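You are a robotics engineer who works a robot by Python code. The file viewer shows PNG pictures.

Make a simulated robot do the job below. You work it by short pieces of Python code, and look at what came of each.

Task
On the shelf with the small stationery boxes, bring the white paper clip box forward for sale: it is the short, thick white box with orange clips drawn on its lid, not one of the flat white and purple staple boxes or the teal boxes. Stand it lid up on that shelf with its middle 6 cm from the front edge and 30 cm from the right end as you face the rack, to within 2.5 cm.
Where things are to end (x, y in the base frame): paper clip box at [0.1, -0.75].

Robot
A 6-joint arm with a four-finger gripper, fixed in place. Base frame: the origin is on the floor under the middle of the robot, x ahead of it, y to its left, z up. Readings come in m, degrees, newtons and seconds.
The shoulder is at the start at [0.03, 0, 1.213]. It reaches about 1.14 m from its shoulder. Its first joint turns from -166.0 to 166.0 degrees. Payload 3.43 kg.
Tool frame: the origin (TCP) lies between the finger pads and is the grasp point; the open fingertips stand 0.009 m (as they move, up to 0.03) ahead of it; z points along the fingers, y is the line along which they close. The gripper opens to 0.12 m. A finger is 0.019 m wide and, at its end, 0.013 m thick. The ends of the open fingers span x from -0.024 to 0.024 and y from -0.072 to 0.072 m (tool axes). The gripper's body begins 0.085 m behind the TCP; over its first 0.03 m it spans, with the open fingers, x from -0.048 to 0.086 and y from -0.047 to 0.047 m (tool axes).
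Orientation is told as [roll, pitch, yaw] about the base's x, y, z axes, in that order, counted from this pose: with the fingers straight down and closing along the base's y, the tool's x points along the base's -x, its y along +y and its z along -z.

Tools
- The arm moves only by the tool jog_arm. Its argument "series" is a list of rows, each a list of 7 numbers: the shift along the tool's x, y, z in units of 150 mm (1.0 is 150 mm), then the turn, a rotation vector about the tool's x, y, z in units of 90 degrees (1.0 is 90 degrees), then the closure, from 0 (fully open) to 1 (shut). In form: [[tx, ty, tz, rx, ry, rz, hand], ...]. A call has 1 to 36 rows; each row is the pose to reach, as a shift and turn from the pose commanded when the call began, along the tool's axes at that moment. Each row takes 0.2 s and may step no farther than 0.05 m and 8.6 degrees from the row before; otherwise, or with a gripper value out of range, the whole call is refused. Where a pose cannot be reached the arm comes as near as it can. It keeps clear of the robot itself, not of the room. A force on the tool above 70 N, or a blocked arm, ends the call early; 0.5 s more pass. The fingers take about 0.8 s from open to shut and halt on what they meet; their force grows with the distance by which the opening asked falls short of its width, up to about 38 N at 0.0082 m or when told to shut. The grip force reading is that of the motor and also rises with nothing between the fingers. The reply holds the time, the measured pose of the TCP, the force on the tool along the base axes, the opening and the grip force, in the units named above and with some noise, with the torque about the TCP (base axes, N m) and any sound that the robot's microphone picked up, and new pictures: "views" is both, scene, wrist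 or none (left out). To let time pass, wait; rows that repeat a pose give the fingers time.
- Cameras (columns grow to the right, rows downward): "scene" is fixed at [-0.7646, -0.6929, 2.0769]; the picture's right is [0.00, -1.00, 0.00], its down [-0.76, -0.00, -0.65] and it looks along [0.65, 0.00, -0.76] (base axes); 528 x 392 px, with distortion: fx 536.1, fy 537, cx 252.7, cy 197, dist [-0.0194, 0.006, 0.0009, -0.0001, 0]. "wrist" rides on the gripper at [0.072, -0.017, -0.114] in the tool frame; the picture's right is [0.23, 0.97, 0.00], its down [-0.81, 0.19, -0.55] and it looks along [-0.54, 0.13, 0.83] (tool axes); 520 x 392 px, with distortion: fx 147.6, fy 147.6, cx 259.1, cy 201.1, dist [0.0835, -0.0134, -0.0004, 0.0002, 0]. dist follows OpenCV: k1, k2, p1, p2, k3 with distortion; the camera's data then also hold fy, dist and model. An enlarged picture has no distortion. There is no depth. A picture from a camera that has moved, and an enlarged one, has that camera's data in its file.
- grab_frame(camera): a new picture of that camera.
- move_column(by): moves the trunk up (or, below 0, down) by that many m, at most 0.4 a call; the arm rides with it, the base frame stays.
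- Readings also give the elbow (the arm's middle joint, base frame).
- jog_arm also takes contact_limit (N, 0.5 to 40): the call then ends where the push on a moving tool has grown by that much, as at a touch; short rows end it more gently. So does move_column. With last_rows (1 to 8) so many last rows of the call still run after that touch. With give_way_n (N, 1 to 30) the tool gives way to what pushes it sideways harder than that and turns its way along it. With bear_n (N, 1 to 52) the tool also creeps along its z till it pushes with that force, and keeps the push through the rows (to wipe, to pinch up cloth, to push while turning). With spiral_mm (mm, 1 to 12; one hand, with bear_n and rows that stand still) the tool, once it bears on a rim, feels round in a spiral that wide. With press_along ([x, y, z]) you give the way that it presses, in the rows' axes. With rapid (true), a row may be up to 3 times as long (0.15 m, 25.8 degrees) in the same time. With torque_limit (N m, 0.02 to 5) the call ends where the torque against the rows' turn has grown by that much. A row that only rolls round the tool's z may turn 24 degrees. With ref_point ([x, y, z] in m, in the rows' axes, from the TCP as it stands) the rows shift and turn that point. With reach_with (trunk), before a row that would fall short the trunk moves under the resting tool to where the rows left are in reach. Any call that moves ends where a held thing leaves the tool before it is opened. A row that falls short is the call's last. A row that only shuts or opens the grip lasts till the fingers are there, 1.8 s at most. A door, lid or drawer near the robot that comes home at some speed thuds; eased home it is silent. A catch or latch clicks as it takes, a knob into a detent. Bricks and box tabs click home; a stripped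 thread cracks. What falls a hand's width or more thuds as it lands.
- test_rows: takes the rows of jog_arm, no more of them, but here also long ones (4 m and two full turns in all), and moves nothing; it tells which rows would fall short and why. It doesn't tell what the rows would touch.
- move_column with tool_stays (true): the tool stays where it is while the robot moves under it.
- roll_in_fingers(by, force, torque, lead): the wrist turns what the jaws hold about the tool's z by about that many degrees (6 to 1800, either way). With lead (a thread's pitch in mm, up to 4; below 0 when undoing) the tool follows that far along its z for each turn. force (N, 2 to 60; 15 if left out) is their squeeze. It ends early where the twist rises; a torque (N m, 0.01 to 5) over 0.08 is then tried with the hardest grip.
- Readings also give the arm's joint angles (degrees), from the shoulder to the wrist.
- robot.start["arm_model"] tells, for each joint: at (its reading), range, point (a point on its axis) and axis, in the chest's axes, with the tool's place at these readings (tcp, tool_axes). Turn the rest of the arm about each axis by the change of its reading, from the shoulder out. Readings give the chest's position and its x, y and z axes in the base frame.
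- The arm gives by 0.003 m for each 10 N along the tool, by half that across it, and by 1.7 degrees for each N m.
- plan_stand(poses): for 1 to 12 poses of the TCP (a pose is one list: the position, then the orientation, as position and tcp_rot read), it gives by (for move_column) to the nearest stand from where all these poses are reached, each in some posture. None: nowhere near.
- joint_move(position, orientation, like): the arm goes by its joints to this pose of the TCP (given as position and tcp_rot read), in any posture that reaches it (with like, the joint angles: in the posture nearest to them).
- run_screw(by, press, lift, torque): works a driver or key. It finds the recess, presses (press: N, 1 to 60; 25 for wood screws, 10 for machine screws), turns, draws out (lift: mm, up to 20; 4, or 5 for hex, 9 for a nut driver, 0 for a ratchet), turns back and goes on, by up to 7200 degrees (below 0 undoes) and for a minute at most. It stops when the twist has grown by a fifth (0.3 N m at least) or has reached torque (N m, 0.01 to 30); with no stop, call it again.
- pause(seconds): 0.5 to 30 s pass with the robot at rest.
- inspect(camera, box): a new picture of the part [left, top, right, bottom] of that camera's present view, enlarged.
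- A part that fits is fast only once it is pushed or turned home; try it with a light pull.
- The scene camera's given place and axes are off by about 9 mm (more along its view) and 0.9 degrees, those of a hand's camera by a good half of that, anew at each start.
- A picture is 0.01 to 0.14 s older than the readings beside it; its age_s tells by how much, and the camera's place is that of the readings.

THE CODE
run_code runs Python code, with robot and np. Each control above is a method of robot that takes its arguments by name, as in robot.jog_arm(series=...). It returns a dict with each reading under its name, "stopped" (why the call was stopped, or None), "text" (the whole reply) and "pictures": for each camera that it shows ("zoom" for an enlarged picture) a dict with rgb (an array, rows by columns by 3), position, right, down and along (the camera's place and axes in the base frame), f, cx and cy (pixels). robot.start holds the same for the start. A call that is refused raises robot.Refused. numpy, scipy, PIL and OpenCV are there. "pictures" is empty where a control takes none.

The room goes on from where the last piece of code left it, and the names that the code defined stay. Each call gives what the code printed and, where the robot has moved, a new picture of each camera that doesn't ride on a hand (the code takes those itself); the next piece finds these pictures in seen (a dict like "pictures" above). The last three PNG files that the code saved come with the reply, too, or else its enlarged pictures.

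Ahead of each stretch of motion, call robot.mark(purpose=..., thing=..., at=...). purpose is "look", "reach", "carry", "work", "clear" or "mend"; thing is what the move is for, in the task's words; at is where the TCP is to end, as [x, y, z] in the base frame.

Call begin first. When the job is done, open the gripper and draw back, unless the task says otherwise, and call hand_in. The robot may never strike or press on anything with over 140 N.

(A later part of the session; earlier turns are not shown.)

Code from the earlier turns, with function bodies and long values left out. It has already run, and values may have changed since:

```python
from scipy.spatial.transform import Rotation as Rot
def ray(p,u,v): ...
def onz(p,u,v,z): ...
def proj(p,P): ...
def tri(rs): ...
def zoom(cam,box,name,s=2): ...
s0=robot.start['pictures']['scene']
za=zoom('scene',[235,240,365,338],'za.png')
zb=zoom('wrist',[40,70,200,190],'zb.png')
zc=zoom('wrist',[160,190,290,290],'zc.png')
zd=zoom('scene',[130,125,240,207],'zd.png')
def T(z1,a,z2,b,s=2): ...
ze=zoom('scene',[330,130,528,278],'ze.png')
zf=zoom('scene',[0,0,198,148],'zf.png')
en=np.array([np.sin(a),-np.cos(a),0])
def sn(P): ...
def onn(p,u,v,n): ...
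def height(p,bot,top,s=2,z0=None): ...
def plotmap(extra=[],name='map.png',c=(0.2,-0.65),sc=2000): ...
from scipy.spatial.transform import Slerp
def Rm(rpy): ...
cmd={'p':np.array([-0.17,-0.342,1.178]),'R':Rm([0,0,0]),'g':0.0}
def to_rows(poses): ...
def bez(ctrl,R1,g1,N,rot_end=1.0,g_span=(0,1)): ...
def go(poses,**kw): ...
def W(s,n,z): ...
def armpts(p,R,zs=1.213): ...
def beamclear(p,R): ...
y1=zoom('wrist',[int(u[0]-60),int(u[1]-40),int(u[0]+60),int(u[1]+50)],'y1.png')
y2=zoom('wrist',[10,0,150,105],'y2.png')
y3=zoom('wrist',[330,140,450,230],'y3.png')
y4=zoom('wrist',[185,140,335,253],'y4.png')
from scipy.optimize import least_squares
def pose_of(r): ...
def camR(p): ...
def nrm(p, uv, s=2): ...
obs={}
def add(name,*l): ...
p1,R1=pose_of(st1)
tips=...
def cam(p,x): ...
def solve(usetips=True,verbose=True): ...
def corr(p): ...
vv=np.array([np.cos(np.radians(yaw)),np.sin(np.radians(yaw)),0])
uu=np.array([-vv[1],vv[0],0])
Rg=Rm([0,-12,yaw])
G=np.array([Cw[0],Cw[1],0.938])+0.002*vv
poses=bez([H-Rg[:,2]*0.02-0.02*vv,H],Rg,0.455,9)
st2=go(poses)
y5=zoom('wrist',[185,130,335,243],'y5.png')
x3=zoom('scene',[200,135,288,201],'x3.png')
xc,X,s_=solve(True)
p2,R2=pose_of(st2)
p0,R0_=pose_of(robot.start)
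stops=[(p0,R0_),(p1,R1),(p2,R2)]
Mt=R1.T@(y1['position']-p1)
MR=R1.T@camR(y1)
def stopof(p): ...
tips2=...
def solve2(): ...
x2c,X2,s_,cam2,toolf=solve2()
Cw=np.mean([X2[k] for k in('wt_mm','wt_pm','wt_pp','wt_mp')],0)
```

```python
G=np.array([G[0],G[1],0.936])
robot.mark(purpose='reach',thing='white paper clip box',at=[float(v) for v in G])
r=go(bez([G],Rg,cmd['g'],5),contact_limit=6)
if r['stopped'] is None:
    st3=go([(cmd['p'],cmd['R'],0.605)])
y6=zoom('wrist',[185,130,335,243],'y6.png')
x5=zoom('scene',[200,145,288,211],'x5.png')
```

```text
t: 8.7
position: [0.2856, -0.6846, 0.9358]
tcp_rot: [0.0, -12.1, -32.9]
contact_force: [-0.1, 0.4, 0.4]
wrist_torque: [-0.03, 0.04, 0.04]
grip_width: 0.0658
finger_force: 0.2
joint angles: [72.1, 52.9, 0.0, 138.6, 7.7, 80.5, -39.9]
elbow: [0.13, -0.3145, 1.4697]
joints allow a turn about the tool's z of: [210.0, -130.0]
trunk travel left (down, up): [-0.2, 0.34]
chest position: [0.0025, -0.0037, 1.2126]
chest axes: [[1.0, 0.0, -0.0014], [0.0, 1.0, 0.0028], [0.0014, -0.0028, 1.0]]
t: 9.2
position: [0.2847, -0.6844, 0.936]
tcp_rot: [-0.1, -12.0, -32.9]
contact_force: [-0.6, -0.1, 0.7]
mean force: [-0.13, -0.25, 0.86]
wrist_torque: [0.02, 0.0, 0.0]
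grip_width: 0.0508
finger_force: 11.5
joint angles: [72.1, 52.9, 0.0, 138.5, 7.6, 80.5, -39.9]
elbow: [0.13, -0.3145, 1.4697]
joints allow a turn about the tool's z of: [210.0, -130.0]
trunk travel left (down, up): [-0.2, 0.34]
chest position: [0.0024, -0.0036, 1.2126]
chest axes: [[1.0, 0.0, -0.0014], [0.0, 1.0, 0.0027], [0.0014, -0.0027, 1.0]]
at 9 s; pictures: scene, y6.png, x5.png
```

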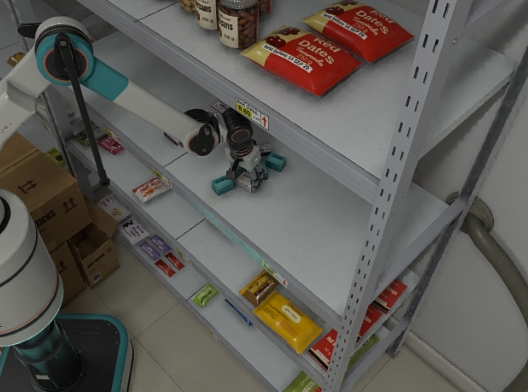

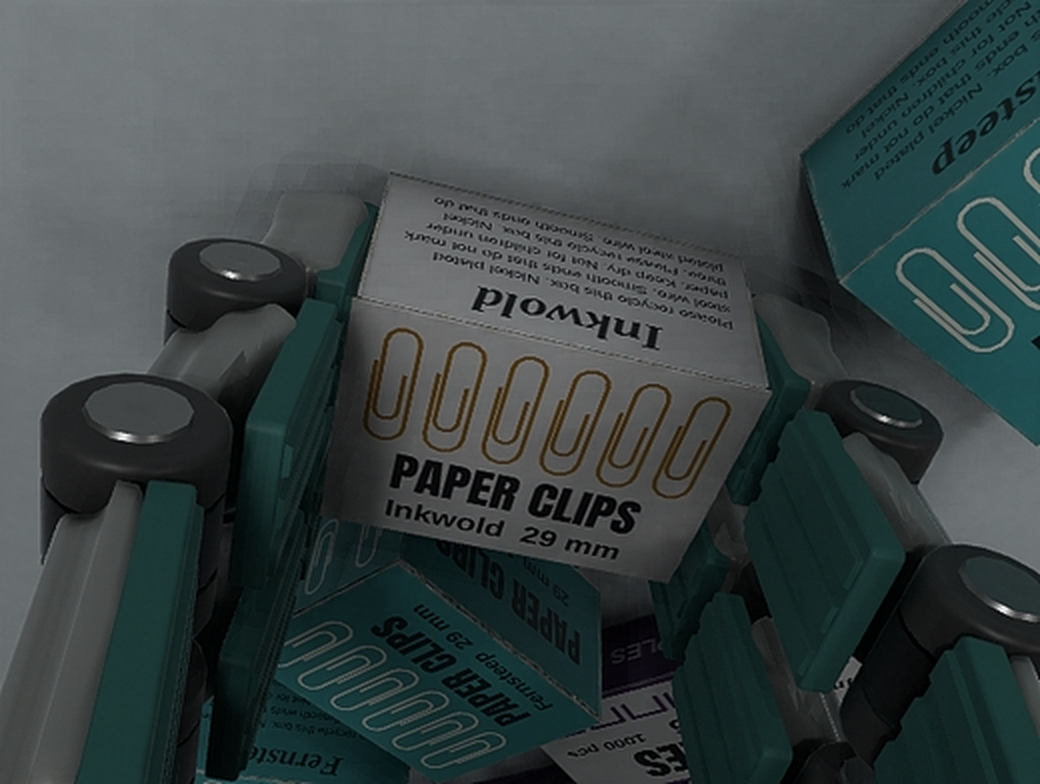

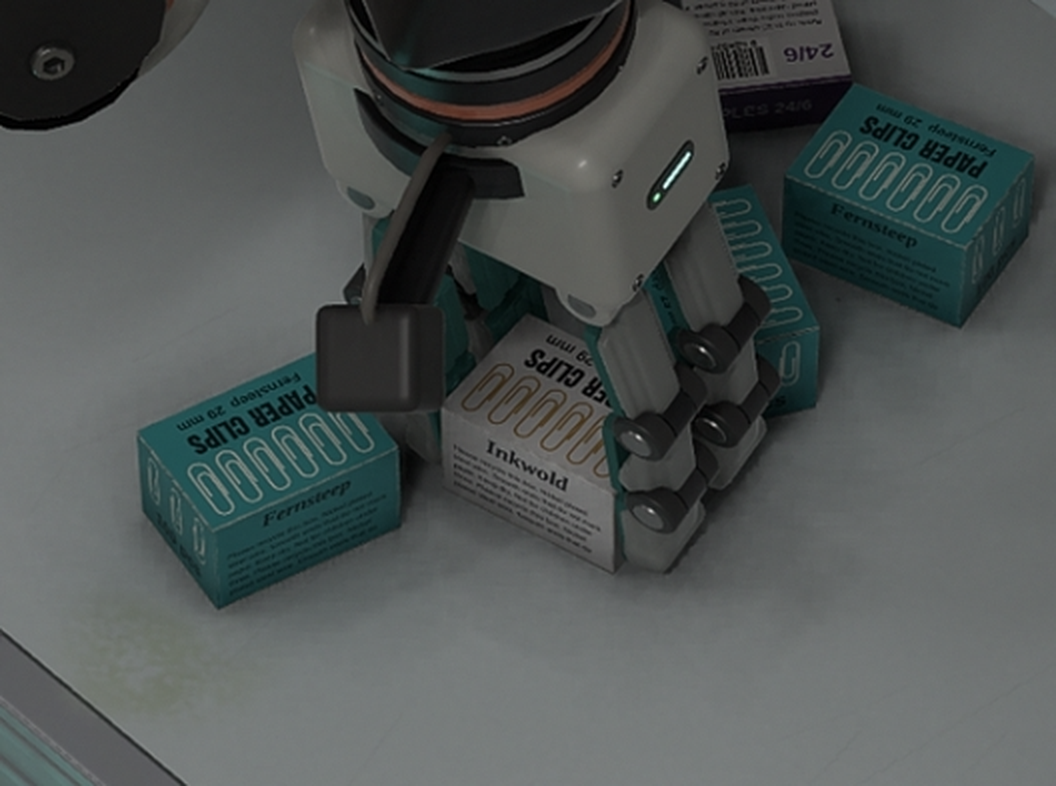

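```python
def corr(p):
    o,R=cam2(p,x2c); q=dict(p); q['position']=o; q['right'],q['down'],q['along']=R.T; return q
ZS=0.9023
def oz(p,uv,z=ZS): return onz(corr(p),(uv[0]+.5)/2-.5,(uv[1]+.5)/2-.5,z)
D=np.array([oz(zf,(235,351)),oz(zd,(323,405)),oz(za,(130,0)),oz(za,(864,622)),oz(y2,(0,134)),oz(y2,(1040,640)),oz(y3,(0,305)),oz(y3,(975,784))])
print([sn(d).round(4) for d in D])
m=D.mean(0); e=np.linalg.svd(D-m)[2][0]; e*=np.sign(e[0]); ang=np.degrees(np.arctan2(e[1],e[0])); print('angle',ang)
es2=np.array([e[0],e[1],0]); en2=np.array([e[1],-e[0],0])
f=lambda P:np.array([(P-X2['seam'])@es2,(P-m)@en2]).round(4)
print('beam front top edge',f(oz(y2,(1040,545))),f(oz(y2,(700,375))),'labels',f(X2['wetTL']),f(X2['clTL']))
print('left edge',f(oz(zf,(235,351))),f(oz(zf,(636,165))),'right last visible',f(oz(za,(864,622))))
print('right edge upper shelf',[f(onz(corr(s0),u/3,v/3,ZS+0.497)) for u,v in ((1275,440),(1540,205))], sn(onn(corr(ze),266/2,265/2,D[3]@en)))
print('target',f(np.array([0.1,-0.75,ZS])))
print(X2['wetTL'],X2['wetTR'])
```

```text
[array([0.6678, 0.5454, 0.9023]), array([-0.0454,  0.5517,  0.9023]), array([-0.4253,  0.5558,  0.9023]), array([-0.7484,  0.5572,  0.9023]), array([-0.56  ,  0.556 ,  0.9023]), array([-0.441 ,  0.5551,  0.9023]), array([-0.1796,  0.5526,  0.9023]), array([0.1744, 0.551 , 0.9023])]
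angle 44.875425478841834
beam front top edge [-0.3952 -0.0134] [-0.4376 -0.0131] labels [-0.4428 -0.0153] [ 0.0419 -0.0159]
left edge [ 7.133e-01 -5.000e-04] [0.7133 0.3355] right last visible [-7.03e-01 -5.00e-04]
right edge upper shelf [array([-0.7084,  0.1293]), array([-0.7037,  0.4737])] [-0.74754564  0.55722343  1.40209351]
target [-0.4083  0.0506]
[ 0.02907906 -0.72767796  0.89734865] [-0.03860651 -0.79484232  0.88784492]
at 9 s; pictures: none, as the robot has not moved
```

```python
Tg=np.array([0.0985,-0.7495,0.936]); Rt=Rm([0,-12,-45.1]); up=np.array([0,0,1.])
poses=bez([G+0.06*up,G+0.05*up-0.06*uu,Tg+0.06*up,Tg+0.009*up],Rt,cmd['g'],14)
# keep the turn for the free stretch
sl=Slerp([0,1],Rot.from_matrix([Rg,Rt]))
poses=[(p,sl(np.clip((k-2)/9,0,1)).as_matrix(),g) for k,(p,R,g) in enumerate(poses)]
for p,R,g in poses: print(round((p-G)@uu,3),round((p-G)@vv,3),round(p[2]-G[2],3),round(beamclear(p,R),3))
t=robot.test_rows(series=to_rows(poses))['text']; print(t)
if 'every row' in t:
    robot.mark(purpose='carry',thing='white paper clip box',at=[float(v) for v in Tg])
    st4=go(poses)
    y7=zoom('wrist',[185,130,335,243],'y7.png')
    x6=zoom('scene',[190,150,350,270],'x6.png')
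```

```text
-0.0 -0.0 0.008 0.089
-0.004 -0.0 0.02 0.084
-0.013 -0.003 0.033 0.079
-0.028 -0.009 0.042 0.077
-0.045 -0.019 0.047 0.078
-0.063 -0.032 0.049 0.081
-0.081 -0.046 0.049 0.087
-0.099 -0.06 0.048 0.093
-0.115 -0.075 0.045 0.101
-0.129 -0.09 0.041 0.109
-0.141 -0.103 0.035 0.118
-0.15 -0.113 0.027 0.127
-0.155 -0.119 0.017 0.134
-0.156 -0.12 0.009 0.138
every row is in reach
t: 12.4
position: [0.098, -0.7488, 0.9443]
tcp_rot: [0.0, -11.7, -45.0]
contact_force: [-0.3, 0.1, -0.4]
wrist_torque: [0.0, 0.04, 0.0]
grip_width: 0.0508
finger_force: 14.5
joint angles: [87.4, 54.4, 0.0, 134.7, 8.0, 81.1, -43.0]
elbow: [0.0465, -0.3358, 1.4564]
joints allow a turn about the tool's z of: [210.0, -130.0]
trunk travel left (down, up): [-0.2, 0.34]
chest position: [0.0009, -0.0032, 1.2126]
chest axes: [[1.0, 0.0, -0.0005], [0.0, 1.0, 0.0032], [0.0005, -0.0032, 1.0]]
at 12 s; pictures: scene, y7.png, x6.png
```

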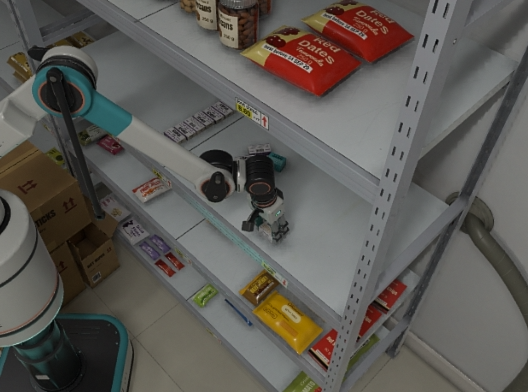

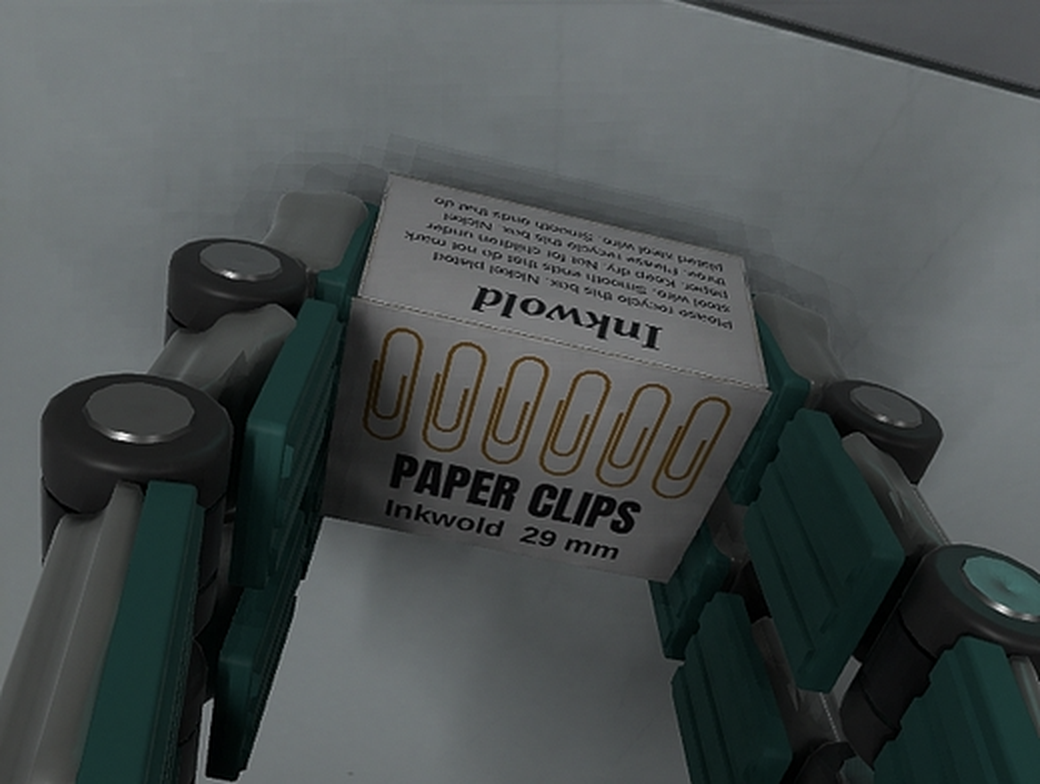

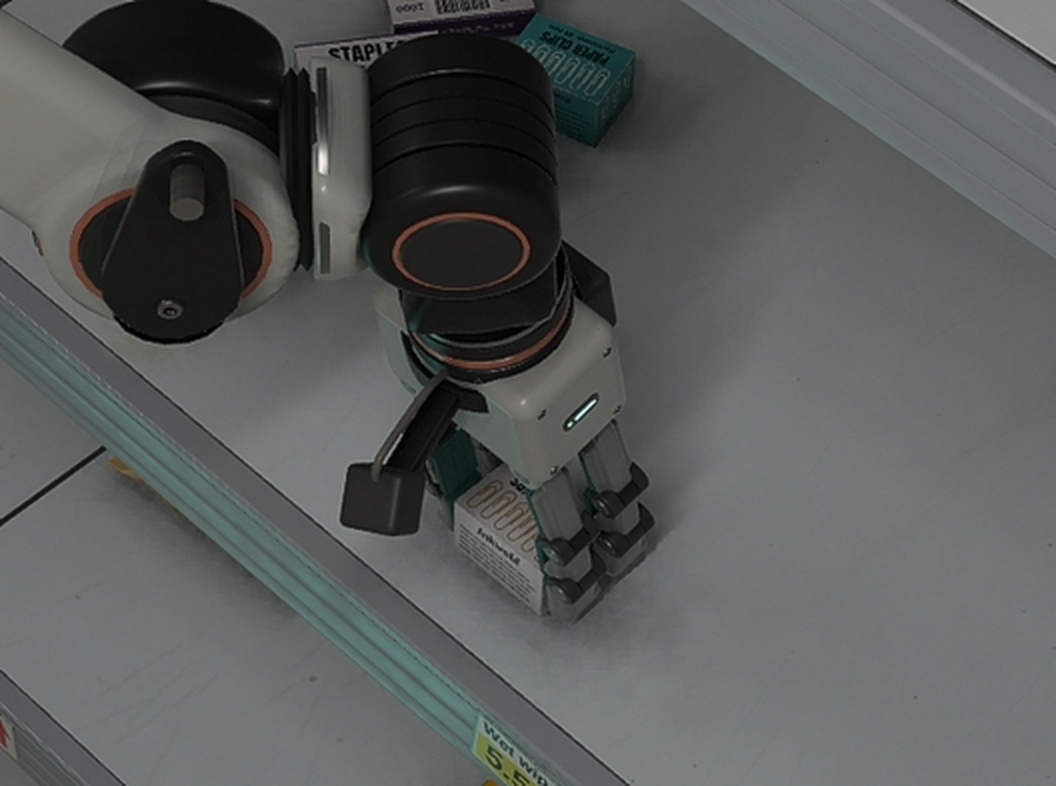

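```python
robot.mark(purpose='carry',thing='white paper clip box',at=[float(v) for v in Tg])
st5=go([(Tg+dz*up,Rt,cmd['g']) for dz in (0.005,0.002,0.0,-0.0012)],contact_limit=2.5)
y8=zoom('wrist',[185,130,335,243],'y8.png')
```

```text
t: 13.9
position: [0.0989, -0.7486, 0.9362]
tcp_rot: [0.0, -11.7, -45.0]
contact_force: [0.6, 0.5, 0.1]
wrist_torque: [0.01, 0.0, 0.03]
grip_width: 0.0508
finger_force: 15.0
joint angles: [87.3, 55.2, 0.0, 135.4, 8.0, 81.1, -42.9]
elbow: [0.0478, -0.3399, 1.4529]
joints allow a turn about the tool's z of: [210.0, -130.0]
trunk travel left (down, up): [-0.2, 0.34]
chest position: [0.0009, -0.0032, 1.2126]
chest axes: [[1.0, 0.0, -0.0006], [0.0, 1.0, 0.0031], [0.0006, -0.0031, 1.0]]
stopped in row 4: the force on the tool changed by as much as was asked; the commanded pose now lies on the row's line, as far along as the tool got
at 14 s; pictures: scene, y8.png
```

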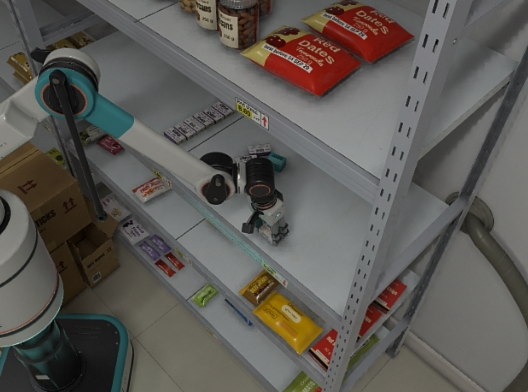

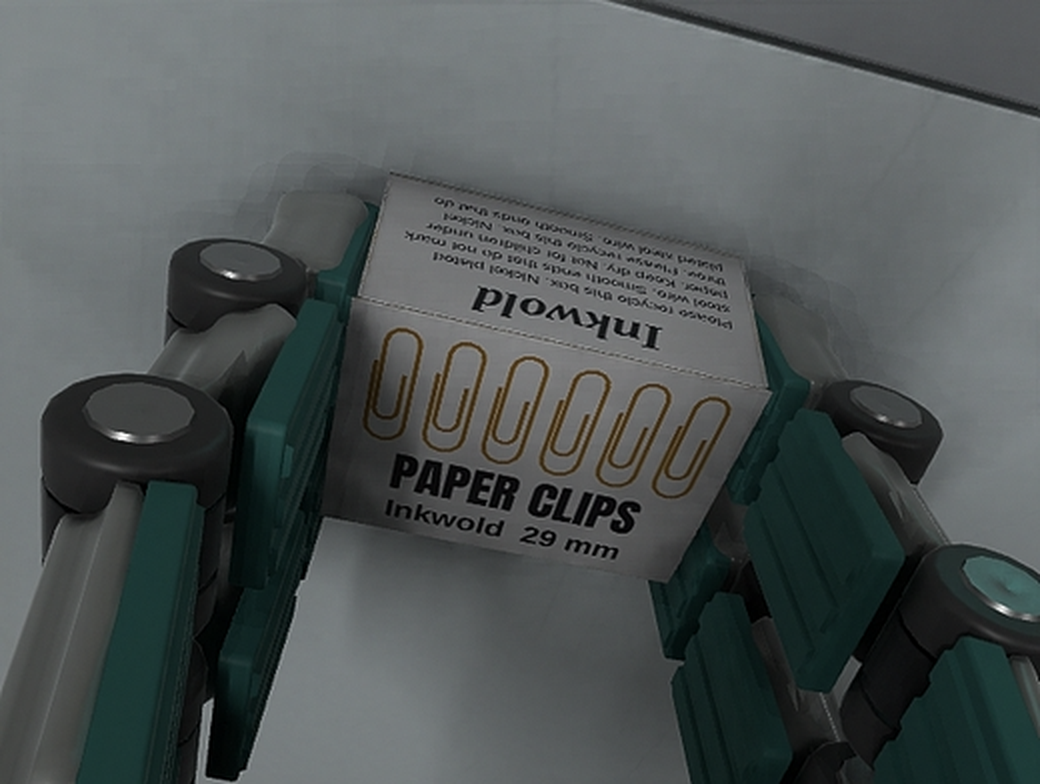

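```python
cmd['p']=Tg.copy(); cmd['R']=Rt
E=W(-0.42,0.42,1.05)
robot.mark(purpose='clear',thing='white paper clip box',at=[float(v) for v in E])
r=go([(Tg,Rt,0.35)])
if r['grip_width']>0.07:
    poses=bez([Tg+0.085*up-0.012*en,Tg+0.105*up-0.06*en,E],Rt,0.0,10,g_span=(0.2,0.8))
    print(min(beamclear(p,R) for p,R,g in poses))
    st6=go(poses)
    x7=zoom('scene',[195,130,335,270],'x7.png')
    x8=zoom('scene',[228,195,316,261],'x8.png')
    w2=robot.grab_frame(camera='wrist')['pictures']['wrist']
    u=proj(w2,[0.1,-0.75,0.92])
    y9=zoom('wrist',[int(u[0]-60),int(u[1]-45),int(u[0]+60),int(u[1]+45)],'y9.png')
```

```text
t: 14.7
position: [0.099, -0.7485, 0.936]
tcp_rot: [0.0, -11.8, -45.0]
contact_force: [-0.7, -0.8, 1.1]
mean force: [0.11, 0.08, 0.02]
wrist_torque: [0.02, -0.02, 0.02]
grip_width: 0.0775
finger_force: 0.0
joint angles: [87.3, 55.3, 0.0, 135.4, 7.9, 81.2, -42.9]
elbow: [0.0455, -0.3403, 1.4489]
joints allow a turn about the tool's z of: [210.0, -130.0]
trunk travel left (down, up): [-0.2, 0.34]
chest position: [0.0009, -0.0031, 1.2126]
chest axes: [[1.0, 0.0, -0.0005], [0.0, 1.0, 0.0031], [0.0005, -0.0031, 1.0]]
0.09654988170166288
t: 17.6
position: [-0.0051, -0.5946, 1.049]
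tcp_rot: [0.2, -11.9, -45.2]
contact_force: [0.3, -0.6, -0.1]
wrist_torque: [0.0, -0.02, -0.02]
grip_width: 0.1199
finger_force: 0.0
joint angles: [97.3, 29.5, 0.0, 138.1, 9.6, 82.8, -52.9]
elbow: [0.0023, -0.2008, 1.5752]
joints allow a turn about the tool's z of: [220.0, -120.0]
trunk travel left (down, up): [-0.2, 0.34]
chest position: [0.0001, -0.0021, 1.2132]
chest axes: [[1.0, 0.0, -0.0001], [0.0, 1.0, 0.0021], [0.0001, -0.0021, 1.0]]
at 18 s; pictures: scene, x7.png, x8.png, y9.png
```

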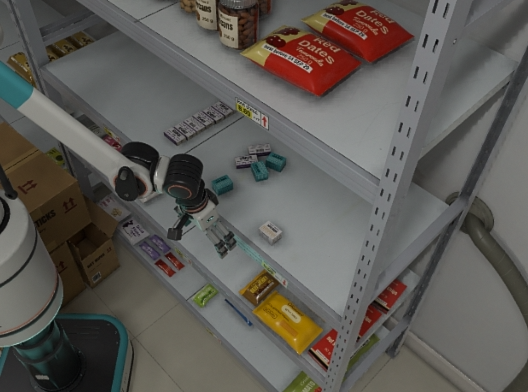

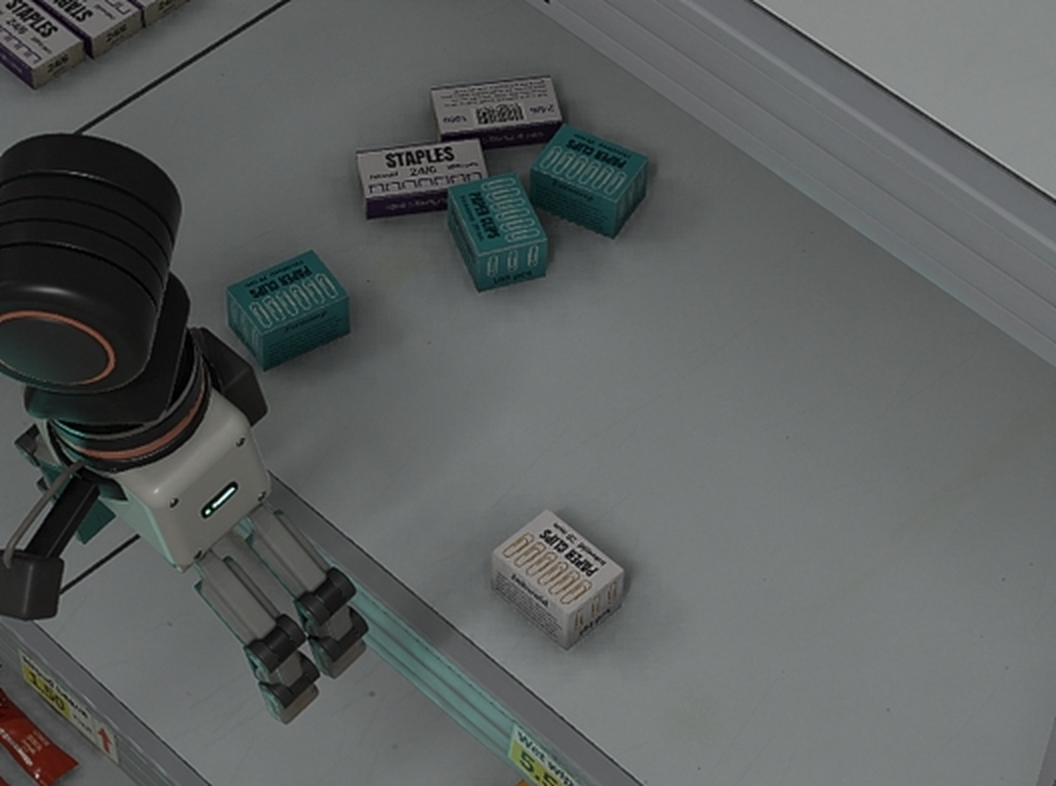

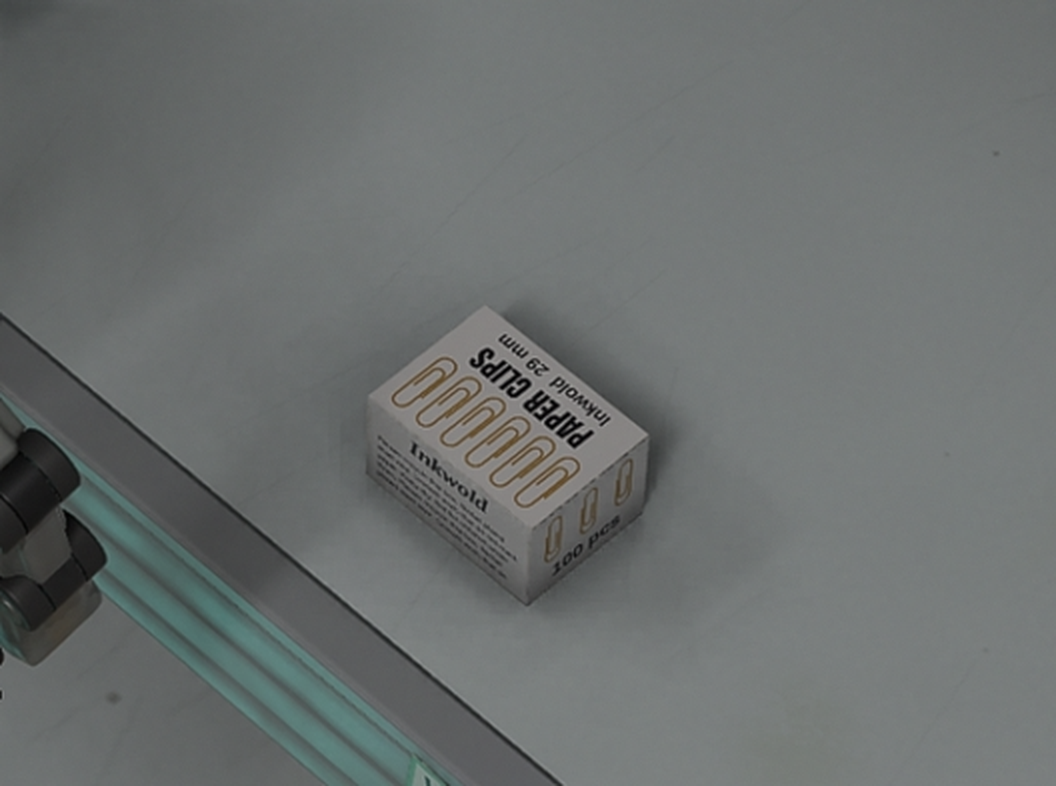

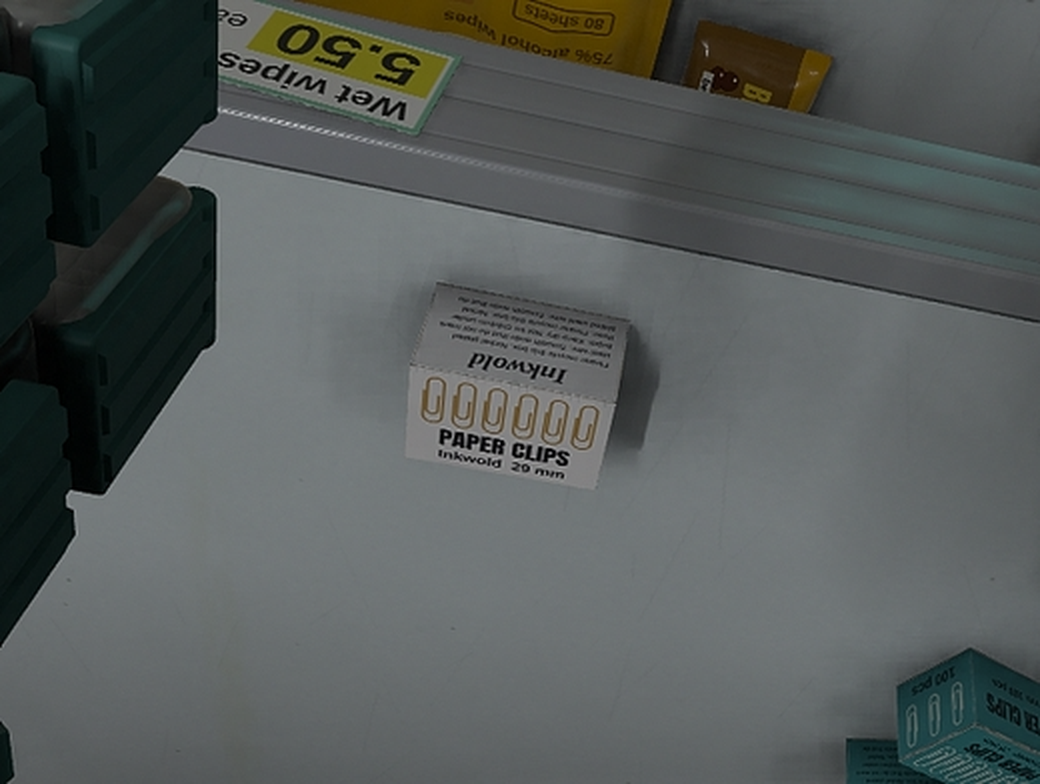

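```python
c=np.mean([oz(x8,uv,ZS+0.029) for uv in ((485,305),(649,436),(532,529),(368,396))],0)
q=f(c); print('centre',c.round(4),'from front',round(q[1]+0.0135,3),'from right end',round(q[0]+0.713,3))
for k,uv in dict(At0=(312,250),At2=(262,339),Bt0=(515,172),Bt2=(474,258),Ct0=(564,124),Ct2=(614,203),S0=(356,151)).items():
    print(k,(oz(x7,uv,X2[k][2])-X2[k]).round(4))
```

```text
centre [ 0.0983 -0.7481  0.9313] from front 0.062 from right end 0.305
At0 [-0.0005  0.0003 -0.    ]
At2 [-0.0041  0.0007  0.    ]
Bt0 [-0.0006  0.0003 -0.    ]
Bt2 [-0.0021  0.0023  0.    ]
Ct0 [-0.0005  0.0004  0.    ]
Ct2 [-0.0011  0.0006  0.    ]
S0 [0.0005 0.0002 0.    ]
at 18 s; pictures: none, as the robot has not moved
```

Request:
hand_in()

```text
Handed in.
```

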